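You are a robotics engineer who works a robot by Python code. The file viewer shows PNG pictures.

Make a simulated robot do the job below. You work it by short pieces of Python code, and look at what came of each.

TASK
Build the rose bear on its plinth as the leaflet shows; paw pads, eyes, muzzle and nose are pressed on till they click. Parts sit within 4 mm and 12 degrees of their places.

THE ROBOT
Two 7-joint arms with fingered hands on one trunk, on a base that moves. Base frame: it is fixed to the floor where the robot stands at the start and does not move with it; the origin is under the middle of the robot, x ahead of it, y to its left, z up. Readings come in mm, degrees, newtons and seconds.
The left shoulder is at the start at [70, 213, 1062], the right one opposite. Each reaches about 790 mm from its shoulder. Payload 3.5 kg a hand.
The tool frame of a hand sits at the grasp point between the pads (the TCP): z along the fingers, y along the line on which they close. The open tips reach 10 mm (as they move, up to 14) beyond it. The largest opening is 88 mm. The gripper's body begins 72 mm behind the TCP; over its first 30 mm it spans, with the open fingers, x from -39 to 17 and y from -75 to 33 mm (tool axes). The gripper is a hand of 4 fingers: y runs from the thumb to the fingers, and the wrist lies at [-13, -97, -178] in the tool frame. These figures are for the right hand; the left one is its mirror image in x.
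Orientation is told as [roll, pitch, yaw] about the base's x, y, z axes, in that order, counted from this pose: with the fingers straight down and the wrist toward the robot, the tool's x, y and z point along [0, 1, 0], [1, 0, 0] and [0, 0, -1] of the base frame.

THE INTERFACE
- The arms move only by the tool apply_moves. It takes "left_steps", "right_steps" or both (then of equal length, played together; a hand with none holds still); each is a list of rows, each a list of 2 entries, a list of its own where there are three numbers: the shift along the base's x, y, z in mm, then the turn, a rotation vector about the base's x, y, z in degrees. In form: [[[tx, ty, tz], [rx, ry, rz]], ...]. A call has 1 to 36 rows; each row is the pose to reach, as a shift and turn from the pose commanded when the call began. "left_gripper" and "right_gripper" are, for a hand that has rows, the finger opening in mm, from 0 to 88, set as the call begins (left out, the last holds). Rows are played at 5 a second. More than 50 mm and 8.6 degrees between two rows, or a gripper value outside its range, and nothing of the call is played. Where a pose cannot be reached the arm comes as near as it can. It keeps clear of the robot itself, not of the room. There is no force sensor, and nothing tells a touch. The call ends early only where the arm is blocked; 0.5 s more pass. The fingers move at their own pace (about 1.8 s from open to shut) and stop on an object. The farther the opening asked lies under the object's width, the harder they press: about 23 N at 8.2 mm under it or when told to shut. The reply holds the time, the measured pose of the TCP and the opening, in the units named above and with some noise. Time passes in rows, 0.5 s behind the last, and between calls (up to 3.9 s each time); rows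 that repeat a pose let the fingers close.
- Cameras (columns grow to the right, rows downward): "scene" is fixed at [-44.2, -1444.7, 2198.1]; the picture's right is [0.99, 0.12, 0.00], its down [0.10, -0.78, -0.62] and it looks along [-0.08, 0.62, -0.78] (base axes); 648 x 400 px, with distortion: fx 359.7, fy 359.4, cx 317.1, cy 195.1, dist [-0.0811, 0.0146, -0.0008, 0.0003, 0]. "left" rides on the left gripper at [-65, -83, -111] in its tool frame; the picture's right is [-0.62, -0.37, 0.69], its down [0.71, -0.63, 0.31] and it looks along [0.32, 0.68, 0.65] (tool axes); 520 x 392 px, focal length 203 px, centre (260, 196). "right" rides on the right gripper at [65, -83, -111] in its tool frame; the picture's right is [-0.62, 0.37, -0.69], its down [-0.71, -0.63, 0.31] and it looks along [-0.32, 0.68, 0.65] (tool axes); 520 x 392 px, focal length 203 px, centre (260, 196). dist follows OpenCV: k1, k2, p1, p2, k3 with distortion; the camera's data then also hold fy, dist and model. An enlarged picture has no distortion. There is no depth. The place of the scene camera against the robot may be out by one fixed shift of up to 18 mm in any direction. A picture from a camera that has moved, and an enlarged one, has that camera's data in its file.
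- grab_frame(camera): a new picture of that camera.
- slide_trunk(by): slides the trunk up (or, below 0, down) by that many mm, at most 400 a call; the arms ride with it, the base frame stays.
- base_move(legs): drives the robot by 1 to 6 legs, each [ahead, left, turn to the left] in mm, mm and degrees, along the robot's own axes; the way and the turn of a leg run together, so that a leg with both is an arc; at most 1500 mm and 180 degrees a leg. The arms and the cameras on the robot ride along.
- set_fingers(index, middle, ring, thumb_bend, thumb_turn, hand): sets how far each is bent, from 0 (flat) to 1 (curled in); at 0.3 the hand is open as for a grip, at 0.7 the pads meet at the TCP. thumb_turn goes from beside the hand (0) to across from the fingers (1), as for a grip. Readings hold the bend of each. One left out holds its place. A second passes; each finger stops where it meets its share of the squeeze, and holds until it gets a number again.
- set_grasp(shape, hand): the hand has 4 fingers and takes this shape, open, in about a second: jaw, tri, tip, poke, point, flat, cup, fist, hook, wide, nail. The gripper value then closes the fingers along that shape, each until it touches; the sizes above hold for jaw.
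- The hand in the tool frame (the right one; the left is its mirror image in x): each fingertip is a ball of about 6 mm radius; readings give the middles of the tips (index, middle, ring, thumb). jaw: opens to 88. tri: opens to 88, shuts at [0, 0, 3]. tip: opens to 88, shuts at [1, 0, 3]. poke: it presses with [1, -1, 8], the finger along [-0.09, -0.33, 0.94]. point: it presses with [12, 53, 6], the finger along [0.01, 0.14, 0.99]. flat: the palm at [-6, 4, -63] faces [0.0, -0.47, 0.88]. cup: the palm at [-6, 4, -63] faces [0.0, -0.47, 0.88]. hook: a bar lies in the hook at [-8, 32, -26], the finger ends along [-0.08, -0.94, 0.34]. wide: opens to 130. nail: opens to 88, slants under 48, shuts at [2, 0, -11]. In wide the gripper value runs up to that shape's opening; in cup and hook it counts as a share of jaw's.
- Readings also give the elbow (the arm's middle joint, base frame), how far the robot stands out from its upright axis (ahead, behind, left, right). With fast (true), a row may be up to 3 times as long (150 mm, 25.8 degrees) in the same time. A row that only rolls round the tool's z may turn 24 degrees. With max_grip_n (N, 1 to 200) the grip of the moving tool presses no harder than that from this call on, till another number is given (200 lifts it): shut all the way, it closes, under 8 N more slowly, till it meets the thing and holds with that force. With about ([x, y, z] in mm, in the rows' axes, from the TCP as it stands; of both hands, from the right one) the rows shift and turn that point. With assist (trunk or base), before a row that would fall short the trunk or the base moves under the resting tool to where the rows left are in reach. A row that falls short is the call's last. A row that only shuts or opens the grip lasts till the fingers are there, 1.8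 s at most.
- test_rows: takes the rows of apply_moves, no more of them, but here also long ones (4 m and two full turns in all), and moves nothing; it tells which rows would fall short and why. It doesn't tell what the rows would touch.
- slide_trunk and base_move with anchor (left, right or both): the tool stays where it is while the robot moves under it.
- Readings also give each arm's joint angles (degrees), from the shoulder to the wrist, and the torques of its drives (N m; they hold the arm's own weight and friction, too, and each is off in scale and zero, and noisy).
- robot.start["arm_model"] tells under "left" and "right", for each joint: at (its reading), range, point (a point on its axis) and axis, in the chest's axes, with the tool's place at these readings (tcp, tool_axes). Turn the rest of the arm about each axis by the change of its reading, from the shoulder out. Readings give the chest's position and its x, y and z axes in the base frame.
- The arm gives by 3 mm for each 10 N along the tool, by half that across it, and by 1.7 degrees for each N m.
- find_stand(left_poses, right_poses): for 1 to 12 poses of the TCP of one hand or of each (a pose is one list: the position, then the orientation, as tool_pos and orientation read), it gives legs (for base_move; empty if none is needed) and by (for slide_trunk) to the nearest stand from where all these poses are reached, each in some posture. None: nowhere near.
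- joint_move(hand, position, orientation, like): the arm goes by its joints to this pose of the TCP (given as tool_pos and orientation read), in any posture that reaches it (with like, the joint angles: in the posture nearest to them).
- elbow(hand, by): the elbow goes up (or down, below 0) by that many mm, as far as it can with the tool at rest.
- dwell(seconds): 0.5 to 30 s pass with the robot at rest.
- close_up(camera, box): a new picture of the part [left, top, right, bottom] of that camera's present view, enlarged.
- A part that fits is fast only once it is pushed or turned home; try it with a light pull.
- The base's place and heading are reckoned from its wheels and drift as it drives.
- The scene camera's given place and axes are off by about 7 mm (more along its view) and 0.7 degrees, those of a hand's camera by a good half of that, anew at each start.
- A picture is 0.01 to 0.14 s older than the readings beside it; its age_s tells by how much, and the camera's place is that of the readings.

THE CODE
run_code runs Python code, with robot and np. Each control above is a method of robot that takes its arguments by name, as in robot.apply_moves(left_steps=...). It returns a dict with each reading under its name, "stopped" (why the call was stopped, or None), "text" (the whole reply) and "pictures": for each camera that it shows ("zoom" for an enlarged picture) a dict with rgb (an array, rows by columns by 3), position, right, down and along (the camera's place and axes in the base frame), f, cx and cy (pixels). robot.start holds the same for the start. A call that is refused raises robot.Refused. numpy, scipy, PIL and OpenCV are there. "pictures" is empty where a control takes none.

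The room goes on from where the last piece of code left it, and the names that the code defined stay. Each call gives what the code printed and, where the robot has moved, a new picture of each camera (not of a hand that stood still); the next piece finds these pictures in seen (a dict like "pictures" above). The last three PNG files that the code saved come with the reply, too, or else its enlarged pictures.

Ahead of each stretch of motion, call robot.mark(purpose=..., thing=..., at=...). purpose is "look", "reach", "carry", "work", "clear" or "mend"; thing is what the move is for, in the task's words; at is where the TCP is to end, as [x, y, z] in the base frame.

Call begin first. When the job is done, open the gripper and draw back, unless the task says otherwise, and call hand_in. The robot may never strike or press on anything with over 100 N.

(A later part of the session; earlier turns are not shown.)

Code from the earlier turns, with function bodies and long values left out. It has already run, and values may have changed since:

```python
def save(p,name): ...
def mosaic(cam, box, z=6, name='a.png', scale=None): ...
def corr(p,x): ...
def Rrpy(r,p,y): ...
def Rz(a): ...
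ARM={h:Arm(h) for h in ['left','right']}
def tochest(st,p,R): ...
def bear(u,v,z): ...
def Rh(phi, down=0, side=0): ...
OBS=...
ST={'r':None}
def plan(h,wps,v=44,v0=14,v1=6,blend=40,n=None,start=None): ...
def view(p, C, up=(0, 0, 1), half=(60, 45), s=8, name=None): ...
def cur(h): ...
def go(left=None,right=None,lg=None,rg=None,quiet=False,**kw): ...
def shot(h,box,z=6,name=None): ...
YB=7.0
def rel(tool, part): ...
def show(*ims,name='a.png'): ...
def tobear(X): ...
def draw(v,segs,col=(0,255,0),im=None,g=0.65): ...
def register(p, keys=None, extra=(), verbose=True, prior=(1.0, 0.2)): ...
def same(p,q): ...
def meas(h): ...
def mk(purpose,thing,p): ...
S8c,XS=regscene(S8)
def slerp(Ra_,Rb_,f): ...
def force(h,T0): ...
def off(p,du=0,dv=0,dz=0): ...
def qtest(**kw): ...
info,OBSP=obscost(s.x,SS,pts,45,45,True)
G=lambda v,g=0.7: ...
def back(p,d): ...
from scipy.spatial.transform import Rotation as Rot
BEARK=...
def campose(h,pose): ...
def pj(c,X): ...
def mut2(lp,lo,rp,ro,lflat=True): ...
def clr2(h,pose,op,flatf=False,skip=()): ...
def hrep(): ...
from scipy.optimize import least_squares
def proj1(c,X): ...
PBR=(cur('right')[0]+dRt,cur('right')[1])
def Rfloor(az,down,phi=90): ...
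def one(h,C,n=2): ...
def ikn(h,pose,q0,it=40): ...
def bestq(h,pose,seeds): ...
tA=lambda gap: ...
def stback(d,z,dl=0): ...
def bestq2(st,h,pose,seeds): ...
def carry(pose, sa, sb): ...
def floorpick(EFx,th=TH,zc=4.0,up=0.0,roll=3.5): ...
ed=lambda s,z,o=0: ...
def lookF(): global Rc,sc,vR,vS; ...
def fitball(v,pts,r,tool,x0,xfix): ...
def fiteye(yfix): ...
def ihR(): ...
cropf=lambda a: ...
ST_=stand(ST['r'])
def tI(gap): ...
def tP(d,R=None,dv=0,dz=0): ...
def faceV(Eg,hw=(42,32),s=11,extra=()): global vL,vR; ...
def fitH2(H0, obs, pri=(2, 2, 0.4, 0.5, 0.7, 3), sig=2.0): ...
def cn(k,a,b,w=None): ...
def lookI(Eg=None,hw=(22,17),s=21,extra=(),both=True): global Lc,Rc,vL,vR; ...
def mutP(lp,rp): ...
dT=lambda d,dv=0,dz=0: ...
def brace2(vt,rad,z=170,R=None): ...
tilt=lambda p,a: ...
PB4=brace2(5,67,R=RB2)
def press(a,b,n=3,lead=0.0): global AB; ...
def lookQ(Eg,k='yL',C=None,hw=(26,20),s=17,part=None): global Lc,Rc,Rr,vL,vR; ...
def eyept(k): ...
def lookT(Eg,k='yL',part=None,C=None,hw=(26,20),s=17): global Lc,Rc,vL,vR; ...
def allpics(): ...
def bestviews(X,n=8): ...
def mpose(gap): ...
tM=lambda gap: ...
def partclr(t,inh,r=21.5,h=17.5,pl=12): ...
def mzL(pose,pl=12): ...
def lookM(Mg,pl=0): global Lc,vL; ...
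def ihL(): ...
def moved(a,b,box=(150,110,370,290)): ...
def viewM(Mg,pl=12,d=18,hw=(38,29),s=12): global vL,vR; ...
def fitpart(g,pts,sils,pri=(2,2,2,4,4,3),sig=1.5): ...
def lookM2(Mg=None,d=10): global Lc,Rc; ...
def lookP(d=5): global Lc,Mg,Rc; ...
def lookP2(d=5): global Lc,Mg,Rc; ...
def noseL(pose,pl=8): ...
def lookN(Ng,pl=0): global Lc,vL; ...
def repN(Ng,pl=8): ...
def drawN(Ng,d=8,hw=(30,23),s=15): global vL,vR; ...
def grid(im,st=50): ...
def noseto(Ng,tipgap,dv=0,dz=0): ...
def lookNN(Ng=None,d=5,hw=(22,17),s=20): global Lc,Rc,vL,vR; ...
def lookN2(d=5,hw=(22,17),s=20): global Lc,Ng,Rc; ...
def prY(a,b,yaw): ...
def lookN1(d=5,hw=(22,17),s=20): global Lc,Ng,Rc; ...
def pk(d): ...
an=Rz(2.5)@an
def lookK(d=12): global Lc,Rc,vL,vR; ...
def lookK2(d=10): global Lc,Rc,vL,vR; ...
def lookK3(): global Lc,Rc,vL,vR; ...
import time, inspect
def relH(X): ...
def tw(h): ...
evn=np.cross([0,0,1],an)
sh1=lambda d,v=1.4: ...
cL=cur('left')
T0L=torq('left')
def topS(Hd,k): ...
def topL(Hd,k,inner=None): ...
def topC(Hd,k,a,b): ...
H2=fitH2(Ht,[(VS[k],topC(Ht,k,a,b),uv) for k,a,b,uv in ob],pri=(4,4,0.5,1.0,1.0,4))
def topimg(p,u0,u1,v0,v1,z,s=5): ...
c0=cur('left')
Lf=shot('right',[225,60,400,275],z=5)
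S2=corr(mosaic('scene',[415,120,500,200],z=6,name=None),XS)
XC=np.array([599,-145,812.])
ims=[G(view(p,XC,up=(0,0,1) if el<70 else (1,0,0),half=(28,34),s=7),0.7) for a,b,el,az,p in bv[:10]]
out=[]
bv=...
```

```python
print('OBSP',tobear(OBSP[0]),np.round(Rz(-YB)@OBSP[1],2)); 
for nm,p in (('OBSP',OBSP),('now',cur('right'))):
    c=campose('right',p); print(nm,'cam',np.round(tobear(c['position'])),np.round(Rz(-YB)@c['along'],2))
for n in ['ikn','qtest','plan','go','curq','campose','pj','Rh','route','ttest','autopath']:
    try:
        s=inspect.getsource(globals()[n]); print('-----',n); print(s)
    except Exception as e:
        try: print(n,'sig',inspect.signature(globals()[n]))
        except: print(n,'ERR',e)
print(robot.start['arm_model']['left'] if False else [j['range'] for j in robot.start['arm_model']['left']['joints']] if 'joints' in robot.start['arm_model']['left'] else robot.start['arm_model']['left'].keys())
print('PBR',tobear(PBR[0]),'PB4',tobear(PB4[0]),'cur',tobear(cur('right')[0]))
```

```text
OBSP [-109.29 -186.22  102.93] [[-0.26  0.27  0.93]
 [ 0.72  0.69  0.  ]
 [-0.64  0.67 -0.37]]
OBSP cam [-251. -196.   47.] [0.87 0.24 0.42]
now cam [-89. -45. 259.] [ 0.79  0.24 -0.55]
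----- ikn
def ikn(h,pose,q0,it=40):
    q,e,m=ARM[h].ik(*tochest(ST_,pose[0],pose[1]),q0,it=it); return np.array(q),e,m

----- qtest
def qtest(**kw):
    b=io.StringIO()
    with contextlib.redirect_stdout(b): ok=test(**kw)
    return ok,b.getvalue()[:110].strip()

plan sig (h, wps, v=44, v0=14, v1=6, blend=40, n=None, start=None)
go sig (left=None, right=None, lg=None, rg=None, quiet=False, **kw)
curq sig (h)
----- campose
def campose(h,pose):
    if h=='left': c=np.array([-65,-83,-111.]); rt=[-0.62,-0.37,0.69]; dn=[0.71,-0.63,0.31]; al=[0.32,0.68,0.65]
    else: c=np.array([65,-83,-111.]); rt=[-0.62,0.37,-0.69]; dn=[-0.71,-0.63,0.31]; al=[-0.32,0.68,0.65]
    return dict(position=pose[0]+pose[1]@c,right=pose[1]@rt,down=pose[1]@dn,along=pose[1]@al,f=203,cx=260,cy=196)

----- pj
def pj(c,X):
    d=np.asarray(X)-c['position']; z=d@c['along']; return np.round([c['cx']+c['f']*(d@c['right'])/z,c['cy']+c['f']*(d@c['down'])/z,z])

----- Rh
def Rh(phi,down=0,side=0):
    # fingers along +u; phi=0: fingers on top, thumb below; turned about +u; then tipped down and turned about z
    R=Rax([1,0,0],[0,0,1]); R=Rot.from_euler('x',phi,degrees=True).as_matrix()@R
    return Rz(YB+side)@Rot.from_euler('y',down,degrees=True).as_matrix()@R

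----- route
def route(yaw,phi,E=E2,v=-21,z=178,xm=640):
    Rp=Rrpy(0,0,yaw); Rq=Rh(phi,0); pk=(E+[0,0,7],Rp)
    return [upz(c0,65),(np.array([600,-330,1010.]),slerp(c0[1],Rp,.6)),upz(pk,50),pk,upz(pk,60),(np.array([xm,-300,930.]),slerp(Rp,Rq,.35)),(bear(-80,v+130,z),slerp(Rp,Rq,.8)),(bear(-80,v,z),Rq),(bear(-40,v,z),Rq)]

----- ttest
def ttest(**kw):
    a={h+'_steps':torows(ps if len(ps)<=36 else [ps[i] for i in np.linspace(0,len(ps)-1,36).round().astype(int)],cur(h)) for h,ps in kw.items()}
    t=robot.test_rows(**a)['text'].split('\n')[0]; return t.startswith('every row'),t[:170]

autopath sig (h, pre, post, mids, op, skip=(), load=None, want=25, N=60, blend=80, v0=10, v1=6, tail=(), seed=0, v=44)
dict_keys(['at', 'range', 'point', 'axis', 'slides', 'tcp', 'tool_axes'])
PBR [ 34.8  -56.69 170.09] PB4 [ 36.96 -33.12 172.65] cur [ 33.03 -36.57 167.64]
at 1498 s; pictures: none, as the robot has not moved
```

```python
print(robot.start['arm_model']['left']['range'])
Hn=(H2[0]+Rz(YB)@np.array([0.6,0,-1.0]),Rz(YB)@Rot.from_euler('xyz',[0,-0.3,2.6],degrees=True).as_matrix()); hrep()
qL=np.array(ST['r']['left_joint angles']); 
seeds=[qL,np.array([80,10,20,90,0,0,0.]),np.array([90,30,60,90,-30,-40,-60.]),np.array([60,20,0,70,0,-60,-90.]),np.array([100,0,40,90,0,40,-120.])]
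YH=YB+2.6
tg={'crown':(np.array([599,-145,814.]),topS(Hn,'c')+[0,0,8]),'earL':(np.array([563,145,832.]),topS(Hn,'eL')+[0,0,18]),'earR':(np.array([575,73,832.]),topS(Hn,'eR')+[0,0,18])}
for k,(a,b) in tg.items():
    print(k)
    for yaw in range(-135,136,22):
        R=Rz(7.8+yaw)@Rrpy(0,0,0)
        r1=bestq('left',(a,R),seeds); r2=bestq('left',(b,R),seeds); r3=bestq('left',(b+[0,0,45],R),seeds)
        print(yaw,[ (round(float(r[0])),None if r[1] is None else np.round(r[1]).astype(int).tolist()) for r in (r1,r2)],round(float(r3[0])))
```

```text
[[-66.0, 170.0], [-23.0, 147.0], [-147.0, 147.0], [2.0, 144.0], [-84.0, 84.0], [-115.0, 115.0], [-172.0, 172.0]]
head [ -7.66   1.6  119.48] [ 0.  -0.3  2.6]
crown
-135 [(42, [109, 52, -12, 59, -39, -73, -121]), (-1, None)] -1
-113 [(51, [119, 57, -16, 69, -32, -61, -112]), (24, [110, 1, 36, 38, -3, -64, -69])] 23
-91 [(39, [131, 60, -23, 80, -28, -45, -102]), (31, [112, 8, 61, 53, 38, -37, -82])] 29
-69 [(40, [130, 53, -37, 89, -43, -23, -80]), (34, [112, 11, 70, 62, 49, -15, -66])] 32
-47 [(41, [120, 104, 47, 100, 43, -4, -111]), (26, [122, 3, 50, 69, 41, -13, -29])] 24
-25 [(35, [119, 107, 48, 109, 41, 16, -90]), (17, [122, -6, 50, 63, 56, -11, -11])] 15
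-3 [(30, [123, 104, 43, 114, 46, 34, -64]), (9, [69, -9, 136, 62, -22, 106, -139])] 6
19 [(27, [141, 55, -12, 117, 29, 33, -2]), (5, [77, -15, 129, 43, -28, 110, -125])] 3
41 [(30, [129, 52, 6, 113, 54, 28, 32]), (-1, None)] -1
63 [(36, [123, 29, -5, 108, 44, 5, 63]), (-1, None)] -1
85 [(34, [118, 27, -1, 98, 50, -13, 78]), (-1, None)] -1
107 [(31, [114, 26, 0, 86, 53, -31, 88]), (-1, None)] -1
129 [(28, [109, 27, 0, 73, 56, -49, 98]), (-1, None)] -1
earL
-135 [(-1, None), (24, [104, 1, 37, 26, -8, -84, -86])] 14
-113 [(-1, None), (33, [113, 10, 50, 52, 26, -56, -95])] 32
-91 [(-1, None), (41, [114, 18, 61, 66, 37, -32, -82])] 39
-69 [(-1, None), (37, [125, 14, 45, 79, 26, -19, -48])] 36
-47 [(15, [34, 84, 97, 17, 18, -75, -120]), (33, [126, 10, 49, 81, 40, -8, -29])] 32
-25 [(44, [94, 102, 62, 46, 40, -40, -121]), (25, [125, 2, 50, 77, 54, -6, -8])] 24
-3 [(36, [99, 111, 68, 64, 40, -13, -103]), (13, [124, -10, 46, 65, 66, -14, 10])] 11
19 [(37, [133, 60, -66, 76, -35, 4, -9]), (-1, None)] -1
41 [(52, [111, 46, -64, 82, -32, 13, 29]), (-1, None)] -1
63 [(40, [130, 51, -49, 83, 5, 0, 32]), (-1, None)] -1
85 [(45, [125, 52, -38, 76, 23, -13, 48]), (-1, None)] -1
107 [(49, [114, 52, -27, 61, 35, -32, 60]), (-1, None)] -1
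129 [(38, [95, 52, -22, 40, 37, -59, 74]), (-1, None)] -1
earR
-135 [(-1, None), (-1, None)] -1
-113 [(-1, None), (-1, None)] -1
-91 [(-1, None), (20, [112, -3, 39, 43, 11, -47, -59])] 19
-69 [(37, [132, 86, -17, 39, -22, -72, -99]), (24, [109, 1, 69, 46, 49, -19, -69])] 21
-47 [(33, [92, 98, 67, 51, 49, -44, -139]), (20, [107, -3, 77, 46, 61, -1, -54])] 17
-25 [(37, [100, 110, 68, 70, 45, -20, -117]), (9, [103, -14, 91, 24, 74, 19, -49])] 5
-3 [(35, [135, 58, -65, 83, -45, 3, -30]), (7, [74, -16, 140, 45, -13, 97, -131])] 4
19 [(37, [133, 50, -60, 93, -30, 13, -9]), (-1, None)] -1
41 [(37, [133, 45, -52, 97, -7, 14, 15]), (-1, None)] -1
63 [(38, [132, 44, -41, 95, 15, 5, 37]), (-1, None)] -1
85 [(43, [127, 45, -30, 86, 31, -9, 53]), (-1, None)] -1
107 [(43, [118, 46, -23, 74, 41, -28, 66]), (-1, None)] -1
129 [(38, [106, 45, -19, 56, 46, -51, 76]), (-1, None)] -1
at 1498 s; pictures: none, as the robot has not moved
```

```python
def ikS(st,pose,sd,h='left'):
    out=[]
    for s in sd:
        q,e,m=ARM[h].ik(*tochest(st,pose[0],pose[1]),s,it=30)
        if e<2: out.append((round(float(m)),np.round(q).astype(int).tolist()))
    return max(out) if out else (-1,None)
sdP=[np.array([124,-10,46,65,66,-14,10.]),np.array([112,11,70,62,49,-15,-66.])]
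sdK=[np.array([133,60,-66,76,-35,4,-9.]),np.array([99,111,68,64,40,-13,-103.]),np.array([130,52,-20,90,20,10,0.])]
for hd in (-23.4,-30,-36,-42):
  for tz in (1143,1220):
    st=(ST_[0],ST_[1],hd,tz); row=[]
    for roll in (0,-12):
        R=Rz(7.8)@Rrpy(roll,0,0)
        row.append([ikS(st,(tg[k][0],R),sdK)[0] for k in('earL','earR')]+[ikS(st,(tg[k][1]+[0,0,dz],R),sdP)[0] for k in('earL','earR') for dz in (0,40)])
    print(hd,tz,row)
print(Rrpy(-12,0,0)[:,2])
```

```text
-23.4 1143 [[35, 36, 11, 11, -1, -1], [40, 33, 22, 21, 6, 3]]
-23.4 1220 [[47, 45, 11, 11, -1, -1], [41, 43, 22, 22, 9, 8]]
-30 1143 [[27, 31, 19, 18, 0, -1], [33, 25, 25, 23, 16, 14]]
-30 1220 [[39, 41, 19, 19, 3, 2], [34, 33, 27, 26, 16, 16]]
-36 1143 [[21, 23, 22, 21, 11, 9], [29, 18, 24, 23, 24, 23]]
-36 1220 [[31, 33, 23, 22, 13, 12], [26, 24, 27, 25, 25, 25]]
-42 1143 [[16, 15, 22, 21, 20, 19], [26, 12, 23, 21, 24, 23]]
-42 1220 [[21, 27, 24, 23, 22, 21], [-1, 18, 26, 25, 26, 25]]
[ 0.   -0.21 -0.98]
at 1498 s; pictures: none, as the robot has not moved
```

```python
dB=Rz(YB)@np.array([-6.5,1.5,0])
for k in BEARK:
    o_=OBS[k]; OBS[k]=(o_[0],np.array(o_[1])+dB)+tuple(o_[2:])
OBS['head']=('ell',Hn[0]+Hn[1]@np.array([3,0,44.]),(49,56,47),YH)
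OBS['earsL']=('box',topS(Hn,'eL')-[0,0,4.6],(6,6,4.6),YH); OBS['earsR']=('box',topS(Hn,'eR')-[0,0,4.6],(6,6,4.6),YH)
OBS['muzzleH']=('ell',Hn[0]+Hn[1]@np.array([-46,0,28.]),(16,20,20),YH)
OBS['noseH']=('ell',Hn[0]+Hn[1]@np.array([-63,0,28.]),(9,11,11),YH)
for s,nm in ((1,'eyeLH'),(-1,'eyeRH')): OBS[nm]=('ell',Hn[0]+Hn[1]@np.array([-43,21*s,58.6]),(9,9,9),YH)
OBS.pop('eye1',None)
print({k:v for k,v in OBS.items() if k in('press','presspin','table','wall')})
qR=np.array(ST['r']['right_joint angles']); R0=cur('right')[1]
rng=np.random.default_rng(1); res=[]
TG=[topS(Hn,k)+[0,0,6] for k in('c','eL','eR')]
Lposes=[(tg['crown'][1]+[0,0,dz],Rz(YH-69)@Rrpy(0,0,0)) for dz in(0,40)]+[(tg['earL'][1]+[0,0,dz],Rz(YH)@Rrpy(-15,0,0)) for dz in (0,40)]+[(tg['earR'][1]+[0,0,dz],Rz(YH)@Rrpy(0,0,0)) for dz in (0,40)]
ctool=np.array([65,-83,-111.]); t0=time.time()
for i in range(40000):
    az=rng.uniform(12,36); el=rng.uniform(4,16); d=rng.uniform(135,185)
    Cc=TG[0]-Rz(YB+az)@np.array([np.cos(np.radians(el)),0,-np.sin(np.radians(el))])*d
    rv=rng.normal(size=3); rv*=rng.uniform(0,100)/np.linalg.norm(rv)
    R=Rot.from_rotvec(np.radians(rv)).as_matrix()@R0
    pose=(Cc-R@ctool,R); c=campose('right',pose)
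    uv=np.array([pj(c,X) for X in TG])
    if uv[:,2].min()<60 or uv[:,0].min()<45 or uv[:,0].max()>235 or uv[:,1].min()<45 or uv[:,1].max()>347: continue
    cl=clr2('right',pose,30)
    if cl[0]<30: continue
    mu=min(mut2(lp,45,pose,30,False)[0] for lp in Lposes)
    if mu<25: continue
    q,e,m=ikn('right',pose,qR,25)
    if e>2 or m<14: continue
    res.append((np.linalg.norm(rv),round(float(m)),cl,mu,round(az),round(el),round(d),pose,np.round(q).astype(int).tolist(),uv[:,:2].tolist()))
    if time.time()-t0>50: break
res.sort(key=lambda r:r[0]); print(i,len(res))
for r in res[:14]: print(round(r[0]),r[1:7],np.round(tobear(r[7][0])),np.round(Rz(-YB)@r[7][1][:,2],2),r[8],r[9][0])
```

```text
{'table': ('box', array([ 750.05, -603.61,  380.  ]), (272, 905, 400), 7.81542663297875), 'wall': ('box', array([1054.47, -460.89, 1000.  ]), (50, 1500, 1000), 7.81542663297875), 'press': ('box', array([  733.43, -1097.76,   806.48]), (190, 285, 25), 7.81542663297875), 'presspin': ('cyl', array([ 594.38, -862.47,  875.33]), 6, 780, np.float64(877.32948384907))}
39999 45
50 (53, (53.0, 'head'), 32.3, 34, 6, 161) [   5. -112.  191.] [ 0.57  0.19 -0.8 ] [101, 30, 51, 69, -15, -10, -69] [161.0, 83.0]
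50 (57, (56.0, 'head'), 38.2, 33, 6, 182) [ -15. -119.  190.] [ 0.56  0.22 -0.8 ] [102, 34, 50, 73, -16, -11, -69] [167.0, 89.0]
50 (54, (63.0, 'head'), 27.8, 33, 14, 174) [ -12. -123.  196.] [ 0.47  0.19 -0.86] [107, 31, 49, 73, -6, -10, -63] [146.0, 84.0]
51 (56, (39.6, 'head'), 38.7, 22, 7, 177) [ -39. -105.  168.] [ 0.43  0.14 -0.89] [110, 33, 45, 84, -4, 0, -62] [206.0, 75.0]
53 (54, (40.4, 'head'), 31.5, 30, 5, 155) [  4. -97. 191.] [ 0.6   0.23 -0.77] [100, 31, 52, 71, -18, -7, -69] [172.0, 106.0]
53 (57, (34.7, 'head'), 35.5, 26, 7, 172) [-22. -99. 181.] [ 0.51  0.25 -0.83] [104, 34, 49, 78, -11, -6, -64] [187.0, 104.0]
54 (55, (33.1, 'head'), 35.3, 33, 12, 177) [-13. -93. 190.] [ 0.44  0.41 -0.8 ] [98, 32, 57, 66, -11, -22, -60] [176.0, 131.0]
56 (53, (35.9, 'head'), 31.9, 35, 7, 166) [  3. -94. 191.] [ 0.53  0.42 -0.74] [93, 30, 60, 62, -17, -21, -63] [162.0, 128.0]
57 (58, (33.9, 'head'), 44.6, 20, 7, 178) [-44. -97. 166.] [ 0.45  0.23 -0.86] [108, 35, 47, 86, -5, 2, -59] [199.0, 88.0]
60 (53, (34.4, 'head'), 34.7, 22, 4, 139) [ -2. -96. 170.] [ 0.54  0.18 -0.82] [103, 30, 50, 79, -9, 6, -60] [175.0, 82.0]
62 (53, (36.2, 'head'), 38.5, 30, 11, 149) [ -13. -100.  157.] [ 0.36  0.34 -0.87] [102, 30, 53, 71, 0, -10, -50] [154.0, 73.0]
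62 (60, (58.7, 'armR'), 59.7, 31, 7, 182) [ -31. -125.  168.] [ 0.49  0.3  -0.82] [102, 37, 52, 78, -8, -5, -56] [138.0, 71.0]
64 (59, (30.6, 'head'), 29.7, 28, 11, 181) [-19. -82. 206.] [ 0.56  0.49 -0.67] [94, 36, 61, 74, -19, -15, -59] [169.0, 170.0]
65 (59, (41.0, 'head'), 36.1, 27, 14, 174) [-24. -98. 190.] [ 0.5   0.39 -0.77] [101, 36, 55, 79, -9, -6, -54] [153.0, 133.0]
at 1498 s; pictures: none, as the robot has not moved
```

```python
OB2=res[8][7]
print(np.round(tobear(OB2[0])),res[8][1:7])
XC=np.array([599,-145,812.])
bv={b:p for a,b,el,az,p in bestviews(XC,14)}
def crownL(c,R=np.eye(3),yaw=0,rb=(12.0,12.9),hb=14,rt=10,ht=27,stem=0,hs=4.0):
    out=[]
    for r_,z in ((rb[0],0),(rb[1],hb)):
        P=[c+R@np.array([r_*np.cos(t),r_*np.sin(t),z]) for t in np.linspace(0,2*np.pi,33)]; out+=[(P[i],P[i+1]) for i in range(32)]
    for i in range(8):
        t=np.radians(yaw+45*i); X=c+R@np.array([rt*np.cos(t),rt*np.sin(t),ht]); out+=[(X,X-R[:,2]*0.4)]; out+=[(X-R[:,0]*.3,X+R[:,0]*.3)]
    if stem: out+=stemS(c,R@Rz(yaw),stem,hs)
    return out
def stemS(c,R,L,h):
    q=[np.array([a*h,b*h,0]) for a,b in((1,1),(1,-1),(-1,-1),(-1,1))]; dz=np.array([0,0,-L])
    return [(c+R@x,c+R@(x+dz)) for x in q]+[(c+R@(q[i]+dz),c+R@(q[(i+1)%4]+dz)) for i in range(4)]
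VC={k:view(bv[k],XC,up=(0,0,1) if k!='LB4' else (1,0,0),half=(20,28),s=12) for k in ('LB4','LB3r','LAfull','LH2')}
show(*[grid(G(v,0.8)) for v in VC.values()])
```

```text
[-44. -97. 166.] (58, (33.9, 'head'), 44.6, 20, 7, 178)
at 1498 s; pictures: a.png
```

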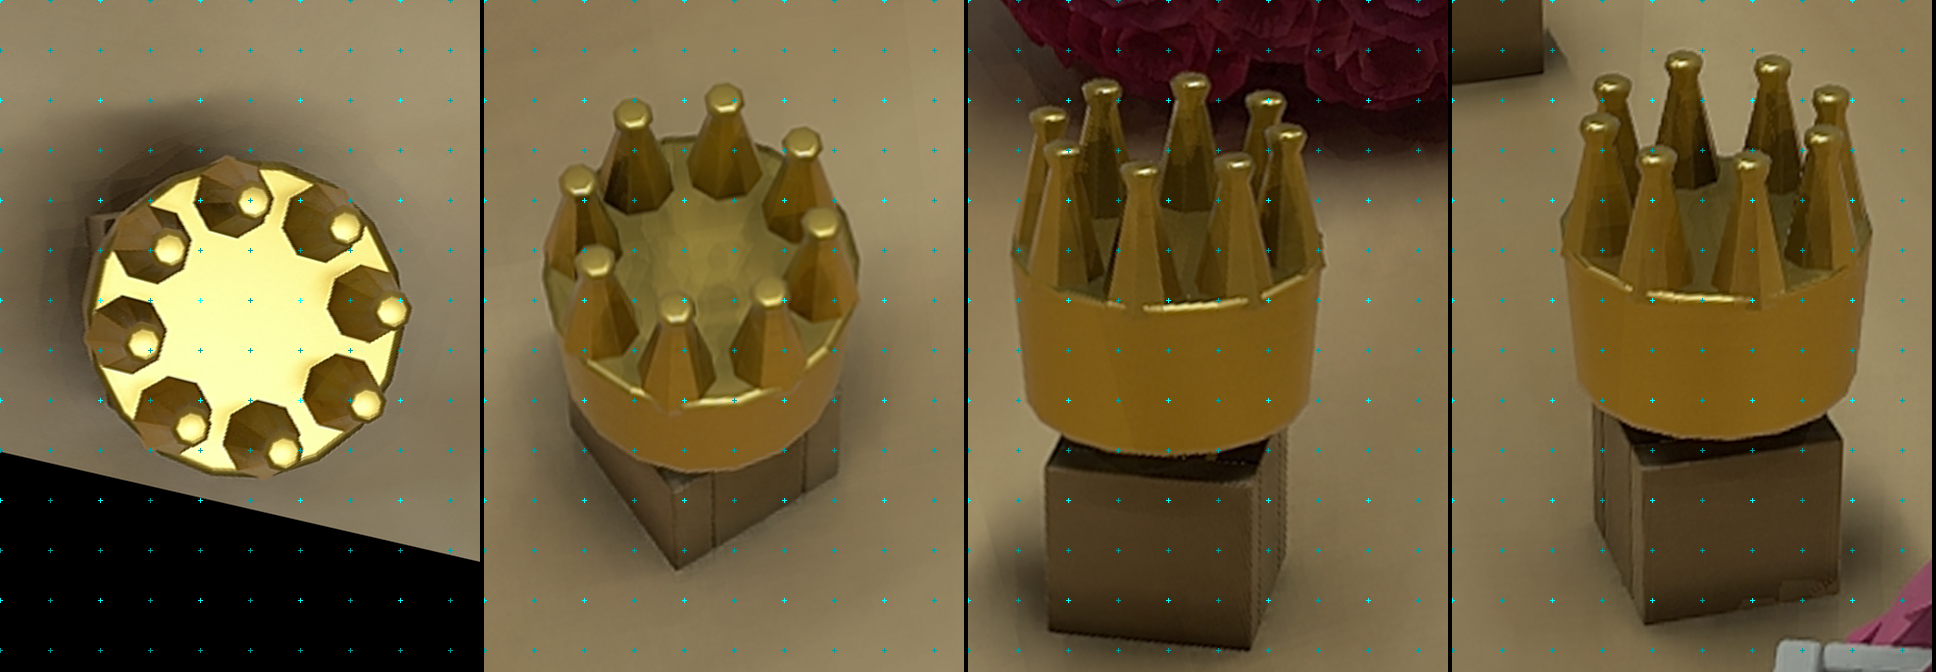

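```python
tipsO={'LB4':{0:(253,201),-1:(345,227),-2:(393,311),-3:(367,404),4:(284,453),3:(190,427),2:(142,342),1:(169,248)},
'LB3r':{-1:(240,98),0:(149,113),1:(94,180),2:(112,261),3:(193,308),4:(286,292),-3:(336,222),-2:(319,142)},
'LAfull':{-2:(222,84),-1:(133,91),0:(79,118),1:(94,153),2:(173,173),3:(266,164),4:(319,135),-3:(298,102)},
'LH2':{2:(232,63),1:(320,68),0:(379,99),-1:(371,136),-2:(300,163),-3:(207,157),4:(146,127),3:(161,86)}}
ks=list(tipsO)
def rs_(x):
    o=[]
    for i,k in enumerate(ks):
        d=x[5+3*i:8+3*i]
        for j,uv in tipsO[k].items():
            t=np.radians(x[4]+45*j); o+=list((proj1(VC[k],x[:3]+d+x[3]*np.array([np.cos(t),np.sin(t),0]))-uv)/1.5)
        o+=list(d/1.2)
    return np.array(o)
s=least_squares(rs_,np.r_[599,-145,832,10,7,np.zeros(12)]); print(np.round(s.x,2),np.round(np.std(s.fun),2))
XT=s.x[:3]; DV={k:s.x[5+3*i:8+3*i] for i,k in enumerate(ks)}
def holderL(c,h,z0,z1,yaw):
    q=[Rz(yaw)@np.array([a*h,b*h,0]) for a,b in((1,1),(1,-1),(-1,-1),(-1,1))]; b0=np.array([c[0],c[1],z0]); b1=np.array([c[0],c[1],z1])
    return [(b0+x,b1+x) for x in q]+[(b+q[i],b+q[(i+1)%4]) for i in range(4) for b in(b0,b1)]
ims=[]
for k in ks:
    c=XT+DV[k]; ims.append(draw(VC[k],crownL(c-[0,0,26.5],yaw=s.x[4],rt=s.x[3],ht=26.5,rb=(12.1,12.9),hb=13.5)+holderL(c,8.7,c[2]-43.5,c[2]-29,7.8),g=0.8))
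show(*ims)
```

```text
[ 601.31 -143.17  831.56    9.78    6.94   -0.36   -0.89    0.59   -0.07   -0.86   -0.23    0.33    0.99   -0.1     0.1     0.77   -0.26] 0.56
at 1498 s; pictures: a.png
```

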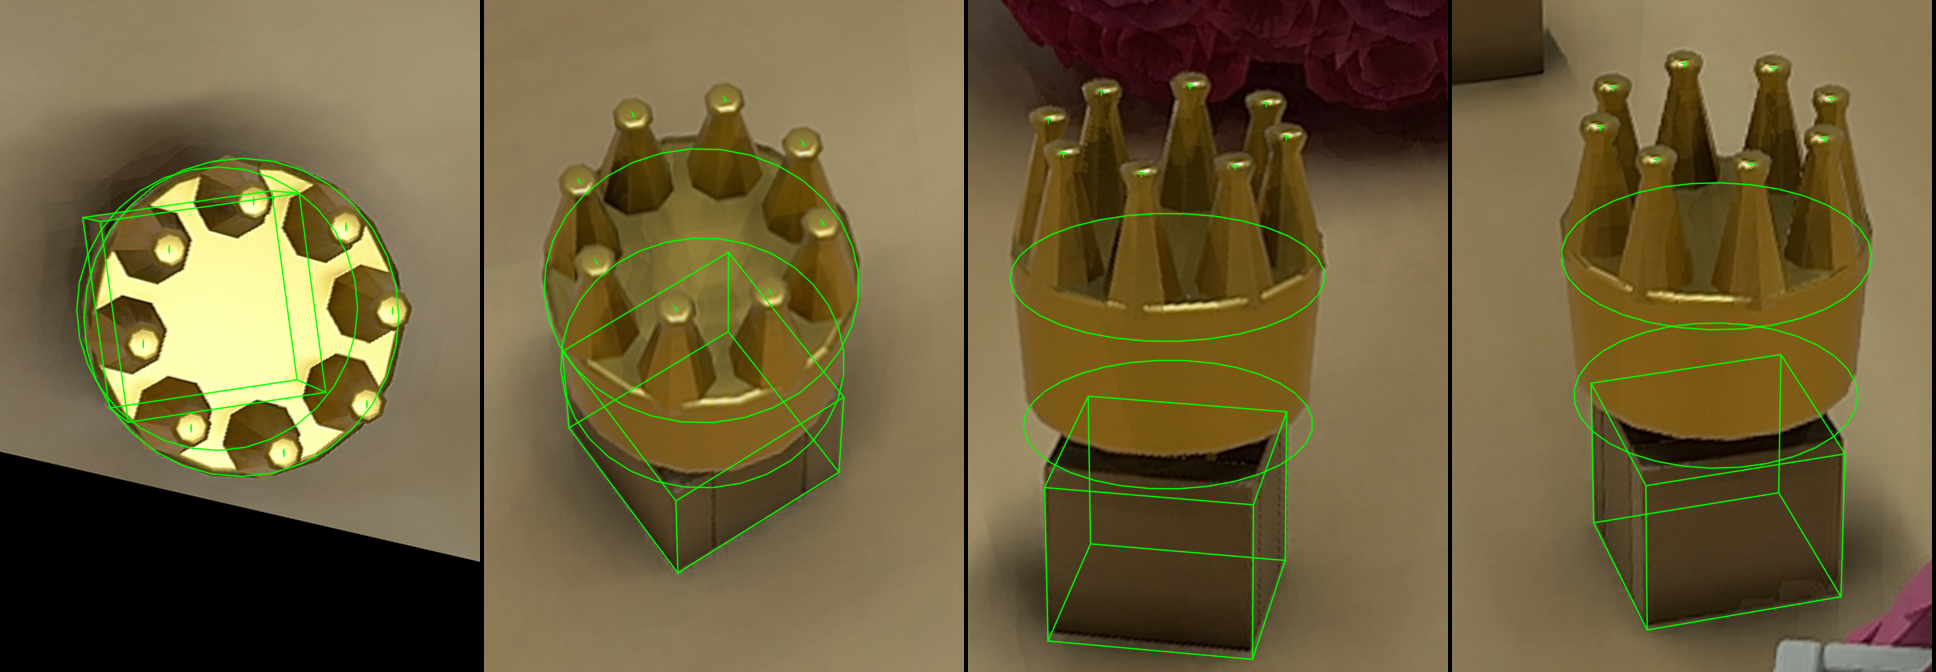

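```python
CR0=np.array([601.3,-143.2,808.0])
RK=Rfloor(7.4,90,90); print(np.round(RK,2))
gripC=(CR0+[0,0,9.8]-RK[:,1]*0.77,RK); hoverC=(gripC[0]+[0,0,27],RK)
c=cur('left')
wl=[back(c,20),(bear(-108,70,188),Rh(82,12)),(np.array([610,-310,930.]),Rh(80,62)),(hoverC[0]+[8,-25,26],RK),hoverC]
pl_=plan('left',wl)
cr_=cur('right')
OB2p=off(OB2,0,-22,6)
wr=[off(cr_,5,-16,2),tilt(off(PBR,-1,-32,5),6),(bear(5,-122,182),slerp(cr_[1],OB2[1],0.5)),OB2p]
n=len(pl_); pr_=plan('right',wr,n=n)
print(n,len(pr_))
print([clr2('left',p,45,skip=('crown',)) for p in pl_][:14]); print(min(clr2('left',p,45,skip=('crown',)) for p in pl_[4:]))
print([clr2('right',p,88) for p in pr_]); print(clr2('right',OB2,88))
print([mut2(a,45,b,88,False)[0] for a,b in zip(pl_,pr_)])
print(qtest(left=pl_,right=pr_))
```

```text
[[ 0.99  0.13  0.  ]
 [ 0.13 -0.99  0.  ]
 [ 0.    0.   -1.  ]]
18 18
[(17.0, 'noseH'), (15.2, 'noseH'), (28.5, 'noseH'), (44.5, 'eyeLH'), (66.6, 'head'), (73.4, 'pad1'), (84.5, 'pad1'), (97.4, 'pad1'), (112.6, 'pad1'), (130.5, 'pad1'), (134.2, 'board'), (122.6, 'board'), (107.8, 'board'), (92.9, 'board')]
(49.8, 'board')
[(12.7, 'head'), (16.4, 'head'), (22.1, 'head'), (27.9, 'head'), (31.5, 'head'), (35.3, 'head'), (39.4, 'head'), (44.0, 'head'), (48.0, 'head'), (50.5, 'head'), (51.4, 'head'), (51.5, 'head'), (52.1, 'head'), (53.2, 'head'), (54.8, 'head'), (55.8, 'armR'), (55.0, 'armR'), (54.7, 'armR')]
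(34.4, 'head')
[73.2, 80.7, 98.6, 132.7, 171.1, 213.0, 255.9, 298.5, 339.0, 379.7, 419.4, 458.6, 498.6, 538.6, 575.4, 593.8, 602.4, 606.4]
(True, 'test: every row is in reach')
at 1498 s; pictures: scene
```

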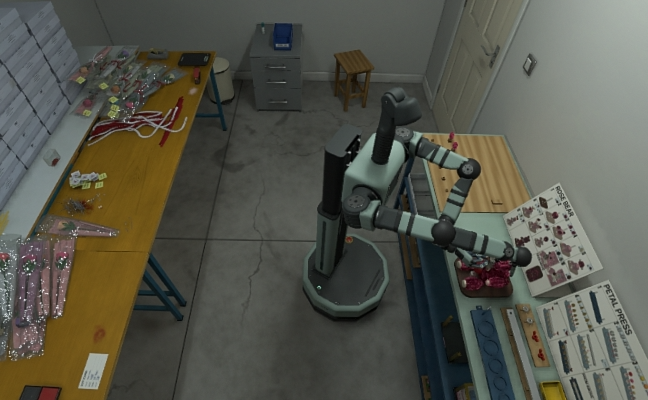

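```python
wl=[back(c,27),(bear(-112,70,190),Rh(82,12)),(np.array([610,-310,930.]),Rh(80,62)),(hoverC[0]+[8,-25,26],RK),hoverC]
pl_=plan('left',wl); n=len(pl_)
wr=[off(cr_,5,-16,2),tilt(off(PBR,-1,-32,5),6),(bear(0,-112,178),slerp(cr_[1],OB2[1],0.5)),OB2]
pr_=plan('right',wr,n=n)
a=min(clr2('left',p,45,skip=('crown',)) for p in pl_); b=[clr2('right',p,88)[0] for p in pr_]; ok=qtest(left=pl_,right=pr_); print(a,b,ok)
assert ok[0] and a[0]>12 and min(b)>10
mk('reach','crown',hoverC[0])
go(left=pl_,right=pr_,lg=45)
Lr=register(shot('left',[0,0,520,392],z=2))
Lc=same(one('left',CR0+[0,0,8]),Lr)
vL=view(Lc,CR0+[0,0,6],half=(28,30),s=14)
show(grid(draw(vL,crownL(CR0,yaw=6.9,rt=9.78,ht=23.6,rb=(11.9,12.8),hb=13.3)+holderL(CR0,8.6,788.5,804.3,7.8),g=0.8)))
```

```text
(17.2, 'noseH') [12.7, 16.4, 22.0, 26.9, 28.6, 30.6, 32.6, 35.3, 37.4, 38.2, 37.6, 36.1, 35.0, 34.3, 34.1, 34.2, 34.3, 34.4] (True, 'test: every row is in reach')
t 1504.0 left [ 599.08 -142.68  844.8 ] [0.2, -0.2, -83.7] err [-2.12 -0.24  0.  ] [-0.17 -0.22 -0.09] open 43.6 q [92, 87, 76, 77, 62, -37, -154] chest 1145.3
t 1504.0 right [ 614.38 -785.01  961.  ] [13.0, -27.4, 4.7] err [-1.14  0.32 -1.73] [ 0.04  0.12 -0.07] open 83.0 q [106, 38, 51, 88, -3, 3, -61] chest 1145.3
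reg left 11 d [-0.25 -0.12 -0.01 -0.    0.04 -0.15] rms 0.08 true-cmd [-1.84  0.06 -0.3 ] [-0.17 -0.13 -0.2 ]
at 1504 s; pictures: scene, right, left, a.png
```

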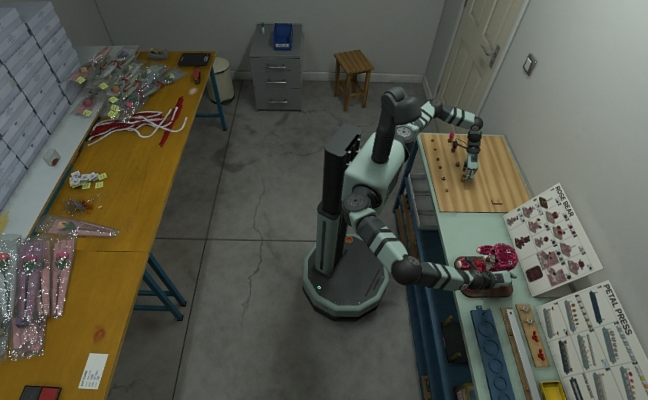

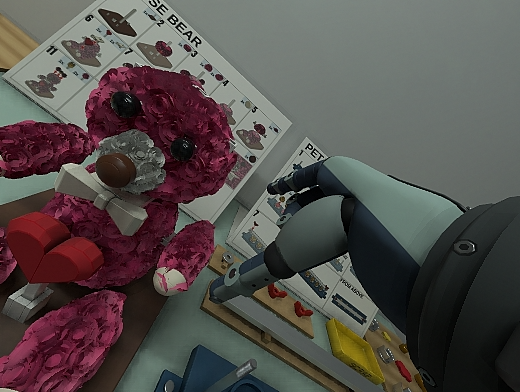

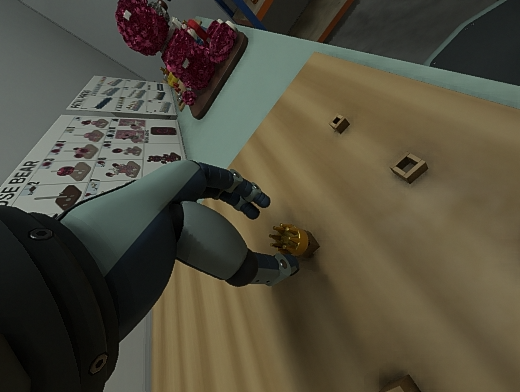

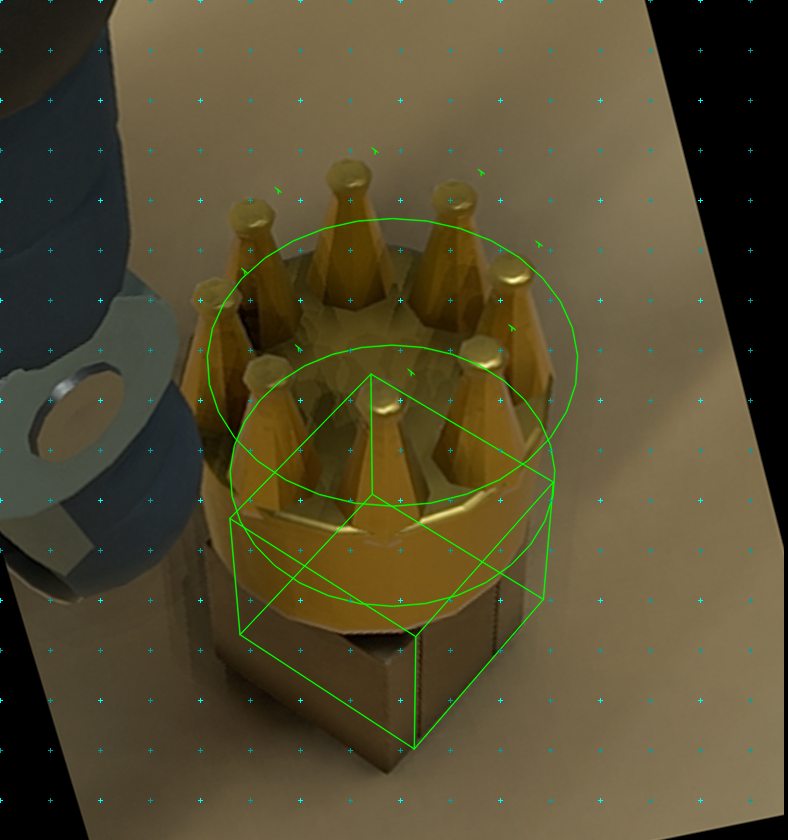

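```python
tipsN={-1:(349,175),0:(252,216),1:(215,296),2:(268,372),3:(385,399),4:(483,354),-3:(510,270),-2:(454,197)}
def fitcrown(v,tips,c0,R0=np.eye(3),pri=(4,4,0.6,0.3,0.3,5),yaw=6.9):
    def pose(x): return c0+x[:3],Rot.from_rotvec(np.radians(x[3:])).as_matrix()@R0
    def rs(x):
        c,R=pose(x); o=[]
        for j,uv in tips.items():
            t=np.radians(yaw+45*j); o+=list((proj1(v,c+R@np.array([9.78*np.cos(t),9.78*np.sin(t),23.6]))-uv)/1.5)
        return np.r_[o,x/np.array(pri)]
    s=least_squares(rs,np.zeros(6)); print(np.round(s.x,2),np.round(np.std(s.fun[:-6])*1.5,1)); return pose(s.x)
CRp=fitcrown(vL,tipsN,CR0); print(CRp[0],Lr['tool'][0] if 'tool' in Lr else None,meas('left')[0],cur('left')[0])
errL=Lr['tool'][0]-cur('left')[0]
tgt=CRp[0]+[0,0,9.8]-RK[:,1]*0.77-errL*np.array([0.85,0.85,0]); print(tgt)
c=cur('left')
mk('reach','crown',tgt)
go(left=[(np.r_[c[0][:2]+(tgt[:2]-c[0][:2])*f,z],RK) for f,z in ((0.6,c[0][2]-4),(1,c[0][2]-12),(1,tgt[2]+7),(1,tgt[2]+2),(1,tgt[2]))],lg=40,max_grip_n=14)
Lc=one('left',CRp[0]+[0,0,8]); 
vL=view(Lc,CRp[0]+[0,0,6],half=(28,30),s=14)
show(grid(draw(vL,crownL(CRp[0],yaw=6.9,rt=9.78,ht=23.6,rb=(11.9,12.8),hb=13.3)+holderL(CRp[0],8.6,788.5,804.3,7.8),g=0.8)))
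print(rel(meas('left'),(CRp[0]+[0,0,6.7],np.eye(3)))[0],ST['r']['left_fingertips'])
```

```text
[ 0.06  2.55 -0.67  0.16  0.05 -0.11] 1.2
[ 601.36 -140.65  807.33] [ 599.36 -142.37  844.5 ] [ 599.08 -142.68  844.8 ] [ 601.2  -142.44  844.8 ]
[ 602.82 -139.95  817.13]
t 1505.4 left [ 602.11 -138.72  815.6 ] [0.0, -0.2, -83.6] err [-0.71  1.22 -1.53] [-0.2  -0.03  0.01] open 39.4 q [88, 86, 73, 75, 55, -39, -153] chest 1145.3
[-1.    1.81  1.57] [[-7.1, 26.0, 4.2], [8.3, 25.7, 3.0], [20.4, -6.7, -46.0], [-0.5, -26.3, 3.4]]
at 1505 s; pictures: scene, left, a.png
```

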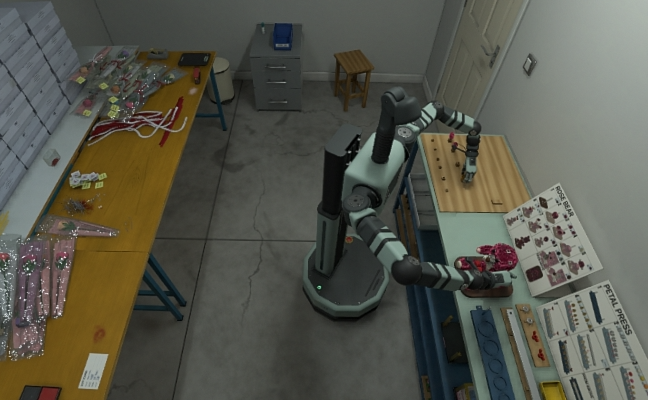

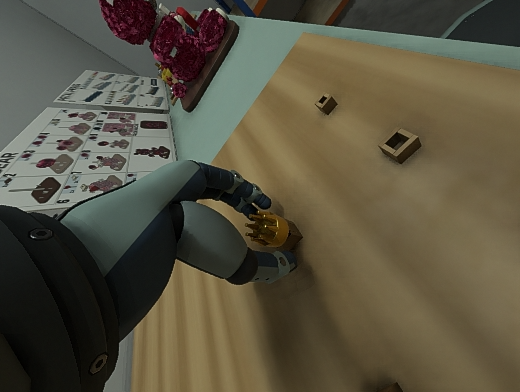

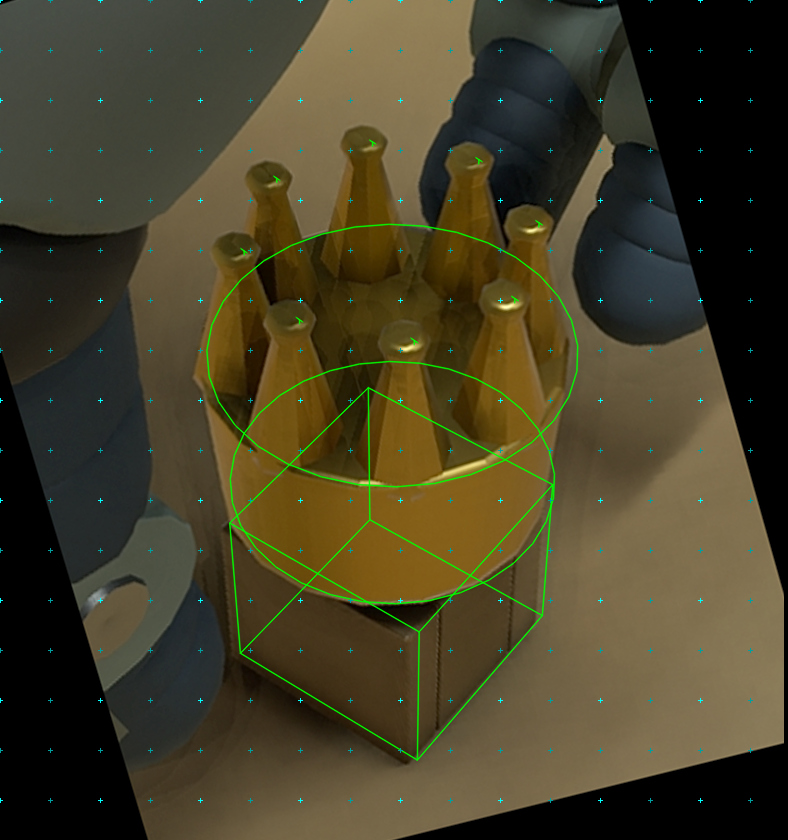

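```python
c=cur('left')
go(left=[(c[0]+[-0.3,-0.4,0.6],c[1])],lg=0,max_grip_n=14)
print(ST['r']['left_opening'],ST['r']['left_fingertips'])
Lc=one('left',CRp[0]+[0,0,8]); Lg=Lc
vL=view(Lc,CRp[0]+[0,0,6],half=(28,30),s=14)
show(grid(draw(vL,crownL(CRp[0],yaw=6.9,rt=9.78,ht=23.6,rb=(11.9,12.8),hb=13.3)+holderL(CRp[0],8.6,788.5,804.3,7.8),g=0.8)))
```

```text
t 1506.7 left [ 603.06 -141.51  816.8 ] [0.1, -0.2, -83.6] err [ 0.54 -1.16 -0.93] [-0.19 -0.12  0.01] open 17.8 q [88, 86, 73, 75, 55, -39, -153] chest 1145.2
17.8 [[-7.4, 13.2, 4.4], [7.9, 13.6, 2.7], [20.2, -6.0, -46.7], [-0.2, -19.1, 2.8]]
at 1507 s; pictures: scene, left, a.png
```

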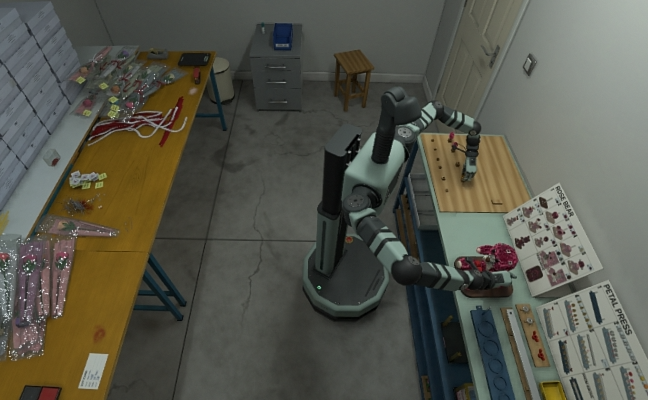

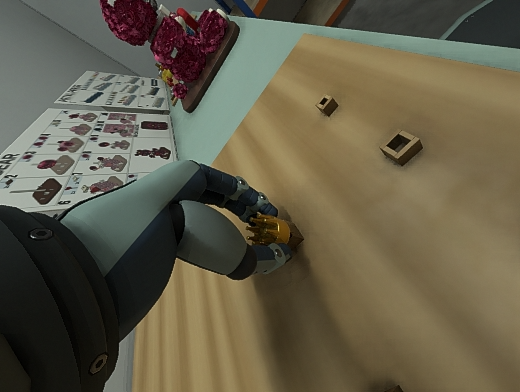

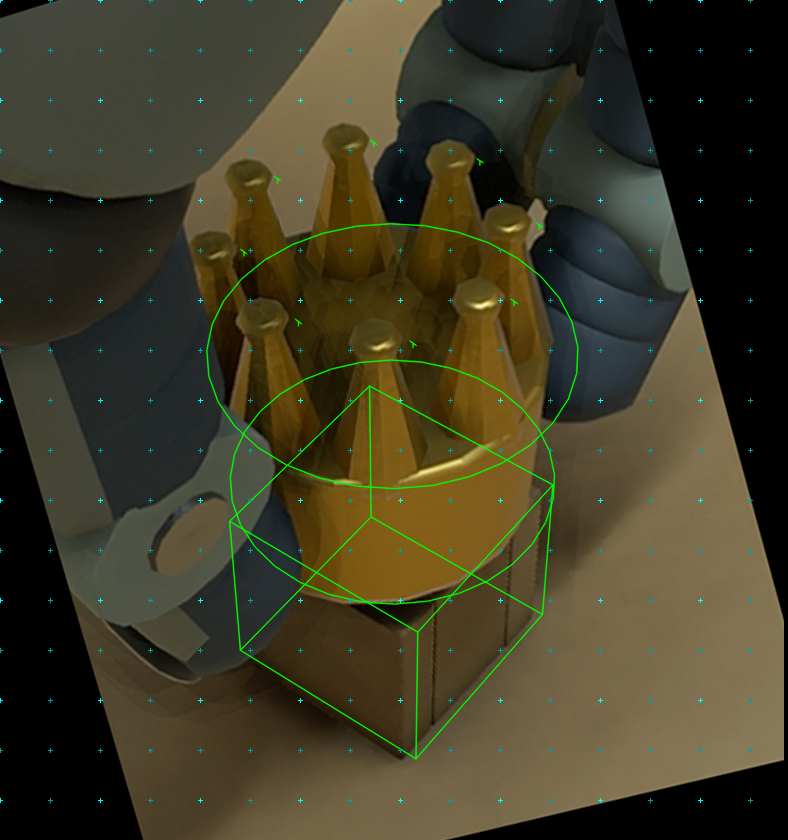

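```python
c=cur('left')
mk('carry','crown',c[0]+[0,0,34])
go(left=[(c[0]+[-0.2,0.7,z],c[1]) for z in (2,6,12,19,27,34)])
print(ST['r']['left_opening'],ST['r']['left_fingertips'])
m=meas('left'); Cg=m[0]+m[1]@np.array([0,-1.5,9])
Lc=one('left',Cg+[0,0,0],n=3); Lh=Lc
vL=view(Lc,Cg+[0,0,2],half=(26,32),s=15)
show(grid(G(vL,0.6)))
```

```text
t 1508.3 left [ 602.82 -139.21  852.  ] [0.1, -0.2, -83.6] err [0.5  0.43 0.27] [-0.19 -0.12  0.01] open 15.1 q [94, 87, 75, 76, 64, -37, -155] chest 1145.3
15.1 [[-7.4, 13.2, 4.4], [6.6, 12.6, 3.3], [20.3, -3.7, -55.3], [0.4, -17.2, 2.4]]
at 1508 s; pictures: scene, left, a.png
```

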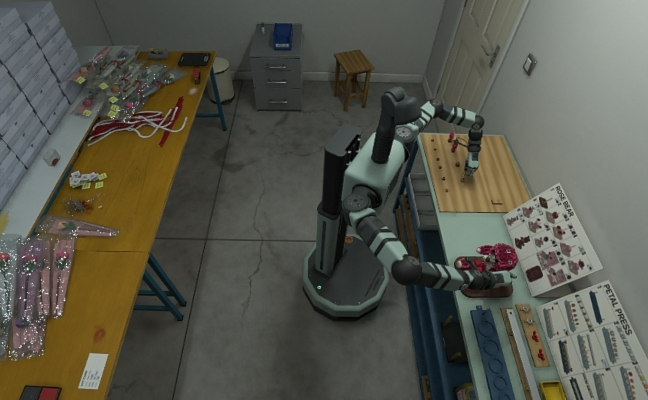

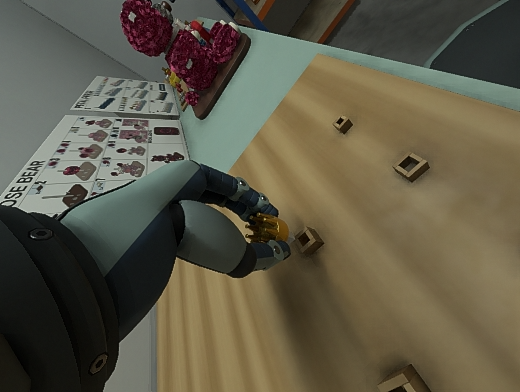

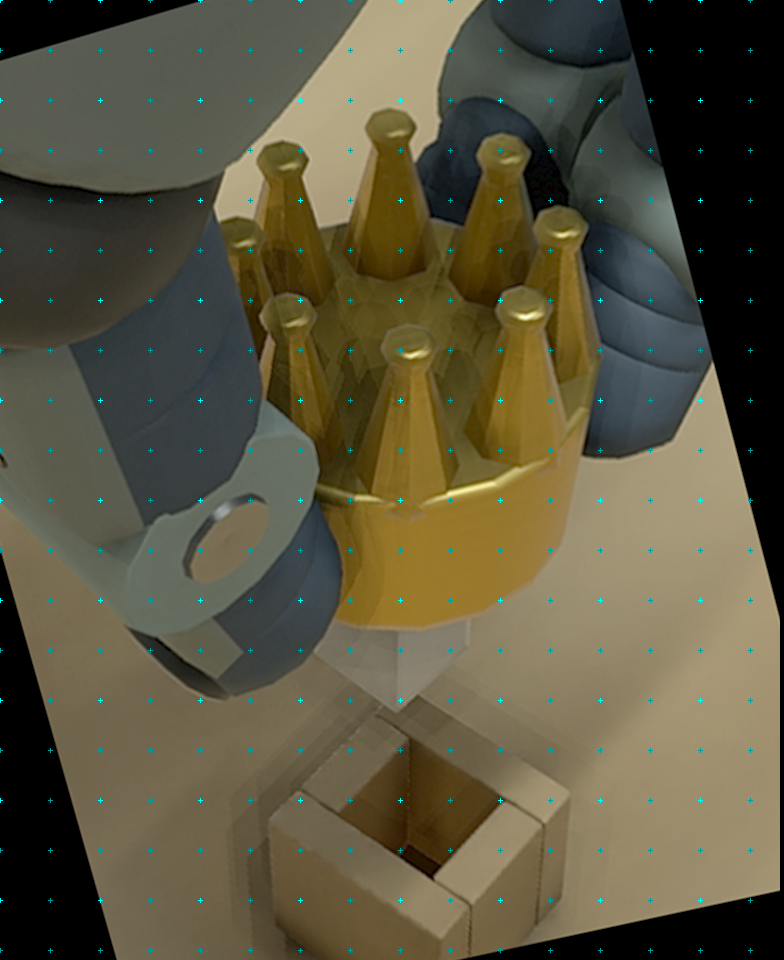

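```python
tipsH={-1:(391,127),0:(283,160),2:(289,314),3:(408,347),4:(523,307),-3:(561,227),-2:(503,153)}
stemH={(1,1):(314,652),(-1,1):(398,712),(-1,-1):(470,648)}
tool=Lh['tool']
def pose_(x): return tool[0]+tool[1]@np.array([-0.3,-1.3,9.4])+x[:3],Rot.from_rotvec(np.radians(x[3:6])).as_matrix()@Rz(6.9)
def rs(x):
    c,R=pose_(x); o=[]
    for j,uv in tipsH.items():
        t=np.radians(45*j); o+=list((proj1(vL,c+R@np.array([9.78*np.cos(t),9.78*np.sin(t),23.6]))-uv)/1.5)
    for (a,b),uv in stemH.items(): o+=list((proj1(vL,c+R@np.array([a*x[7],b*x[7],-x[6]]))-uv)/1.5)
    o+=list((proj1(vL,c+R@np.array([11.9*np.cos(np.radians(130)),11.9*np.sin(np.radians(130)),0]))[1:]-[629])/2)
    return np.r_[o,x[:6]/[0.7,0.7,1,3,3,4],(x[6]-18)/2,(x[7]-3.9)/0.3]
s=least_squares(rs,np.r_[np.zeros(6),18,3.9]); print(np.round(s.x,2),np.round(s.fun,1))
INC=rel(tool,pose_(s.x)); SLc,SHc=s.x[6:8]; print(np.round(INC[0],2),np.round(INC[1],3))
Rr=register(shot('right',[0,0,330,200],z=3))
Rt=same(shot('right',[95,40,260,185],z=6),Rr)
VS={k:view(Rt,topS(Hn,k),half=(13,13),s=23) for k in ('eL','c','eR')}
show(*[grid(draw(VS[k],topL(Hn,k),g=0.7)) for k in VS])
for k in VS: print(k,np.round([proj1(VS[k],s[0]) for s in topL(Hn,k)]).tolist())
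show(G(view(Rt,topS(Hn,'c'),half=(70,40),s=8),0.7),name='b.png')
```

```text
[ 1.03 -0.45 -0.14  0.41 -0.33 -3.57 17.33  4.02] [-0.1 -0.  -0.6 -0.3 -1.   0.5  0.5 -0.9  0.6  0.4 -0.1 -0.2  0.7  0.4  0.6  0.4 -0.7  0.4  0.2 -0.7  0.3  1.5 -0.6 -0.1  0.1 -0.1 -0.9 -0.3  0.4]
[ 0.66 -0.73  9.54] [[ 1.    0.07 -0.01]
 [ 0.07 -1.    0.01]
 [-0.   -0.01 -1.  ]]
reg right 288 d [-1.58 -0.66 -0.39 -0.1   0.04 -0.01] rms 0.05 true-cmd [-2.54  0.27 -1.02] [-0.03  0.2  -0.07]
eL [[242.0, 264.0], [484.0, 287.0], [361.0, 337.0], [109.0, 311.0]]
c [[205.0, 276.0], [474.0, 286.0], [401.0, 324.0], [115.0, 313.0]]
eR [[174.0, 267.0], [443.0, 271.0], [433.0, 333.0], [146.0, 328.0]]
at 1508 s; pictures: a.png, b.png
```

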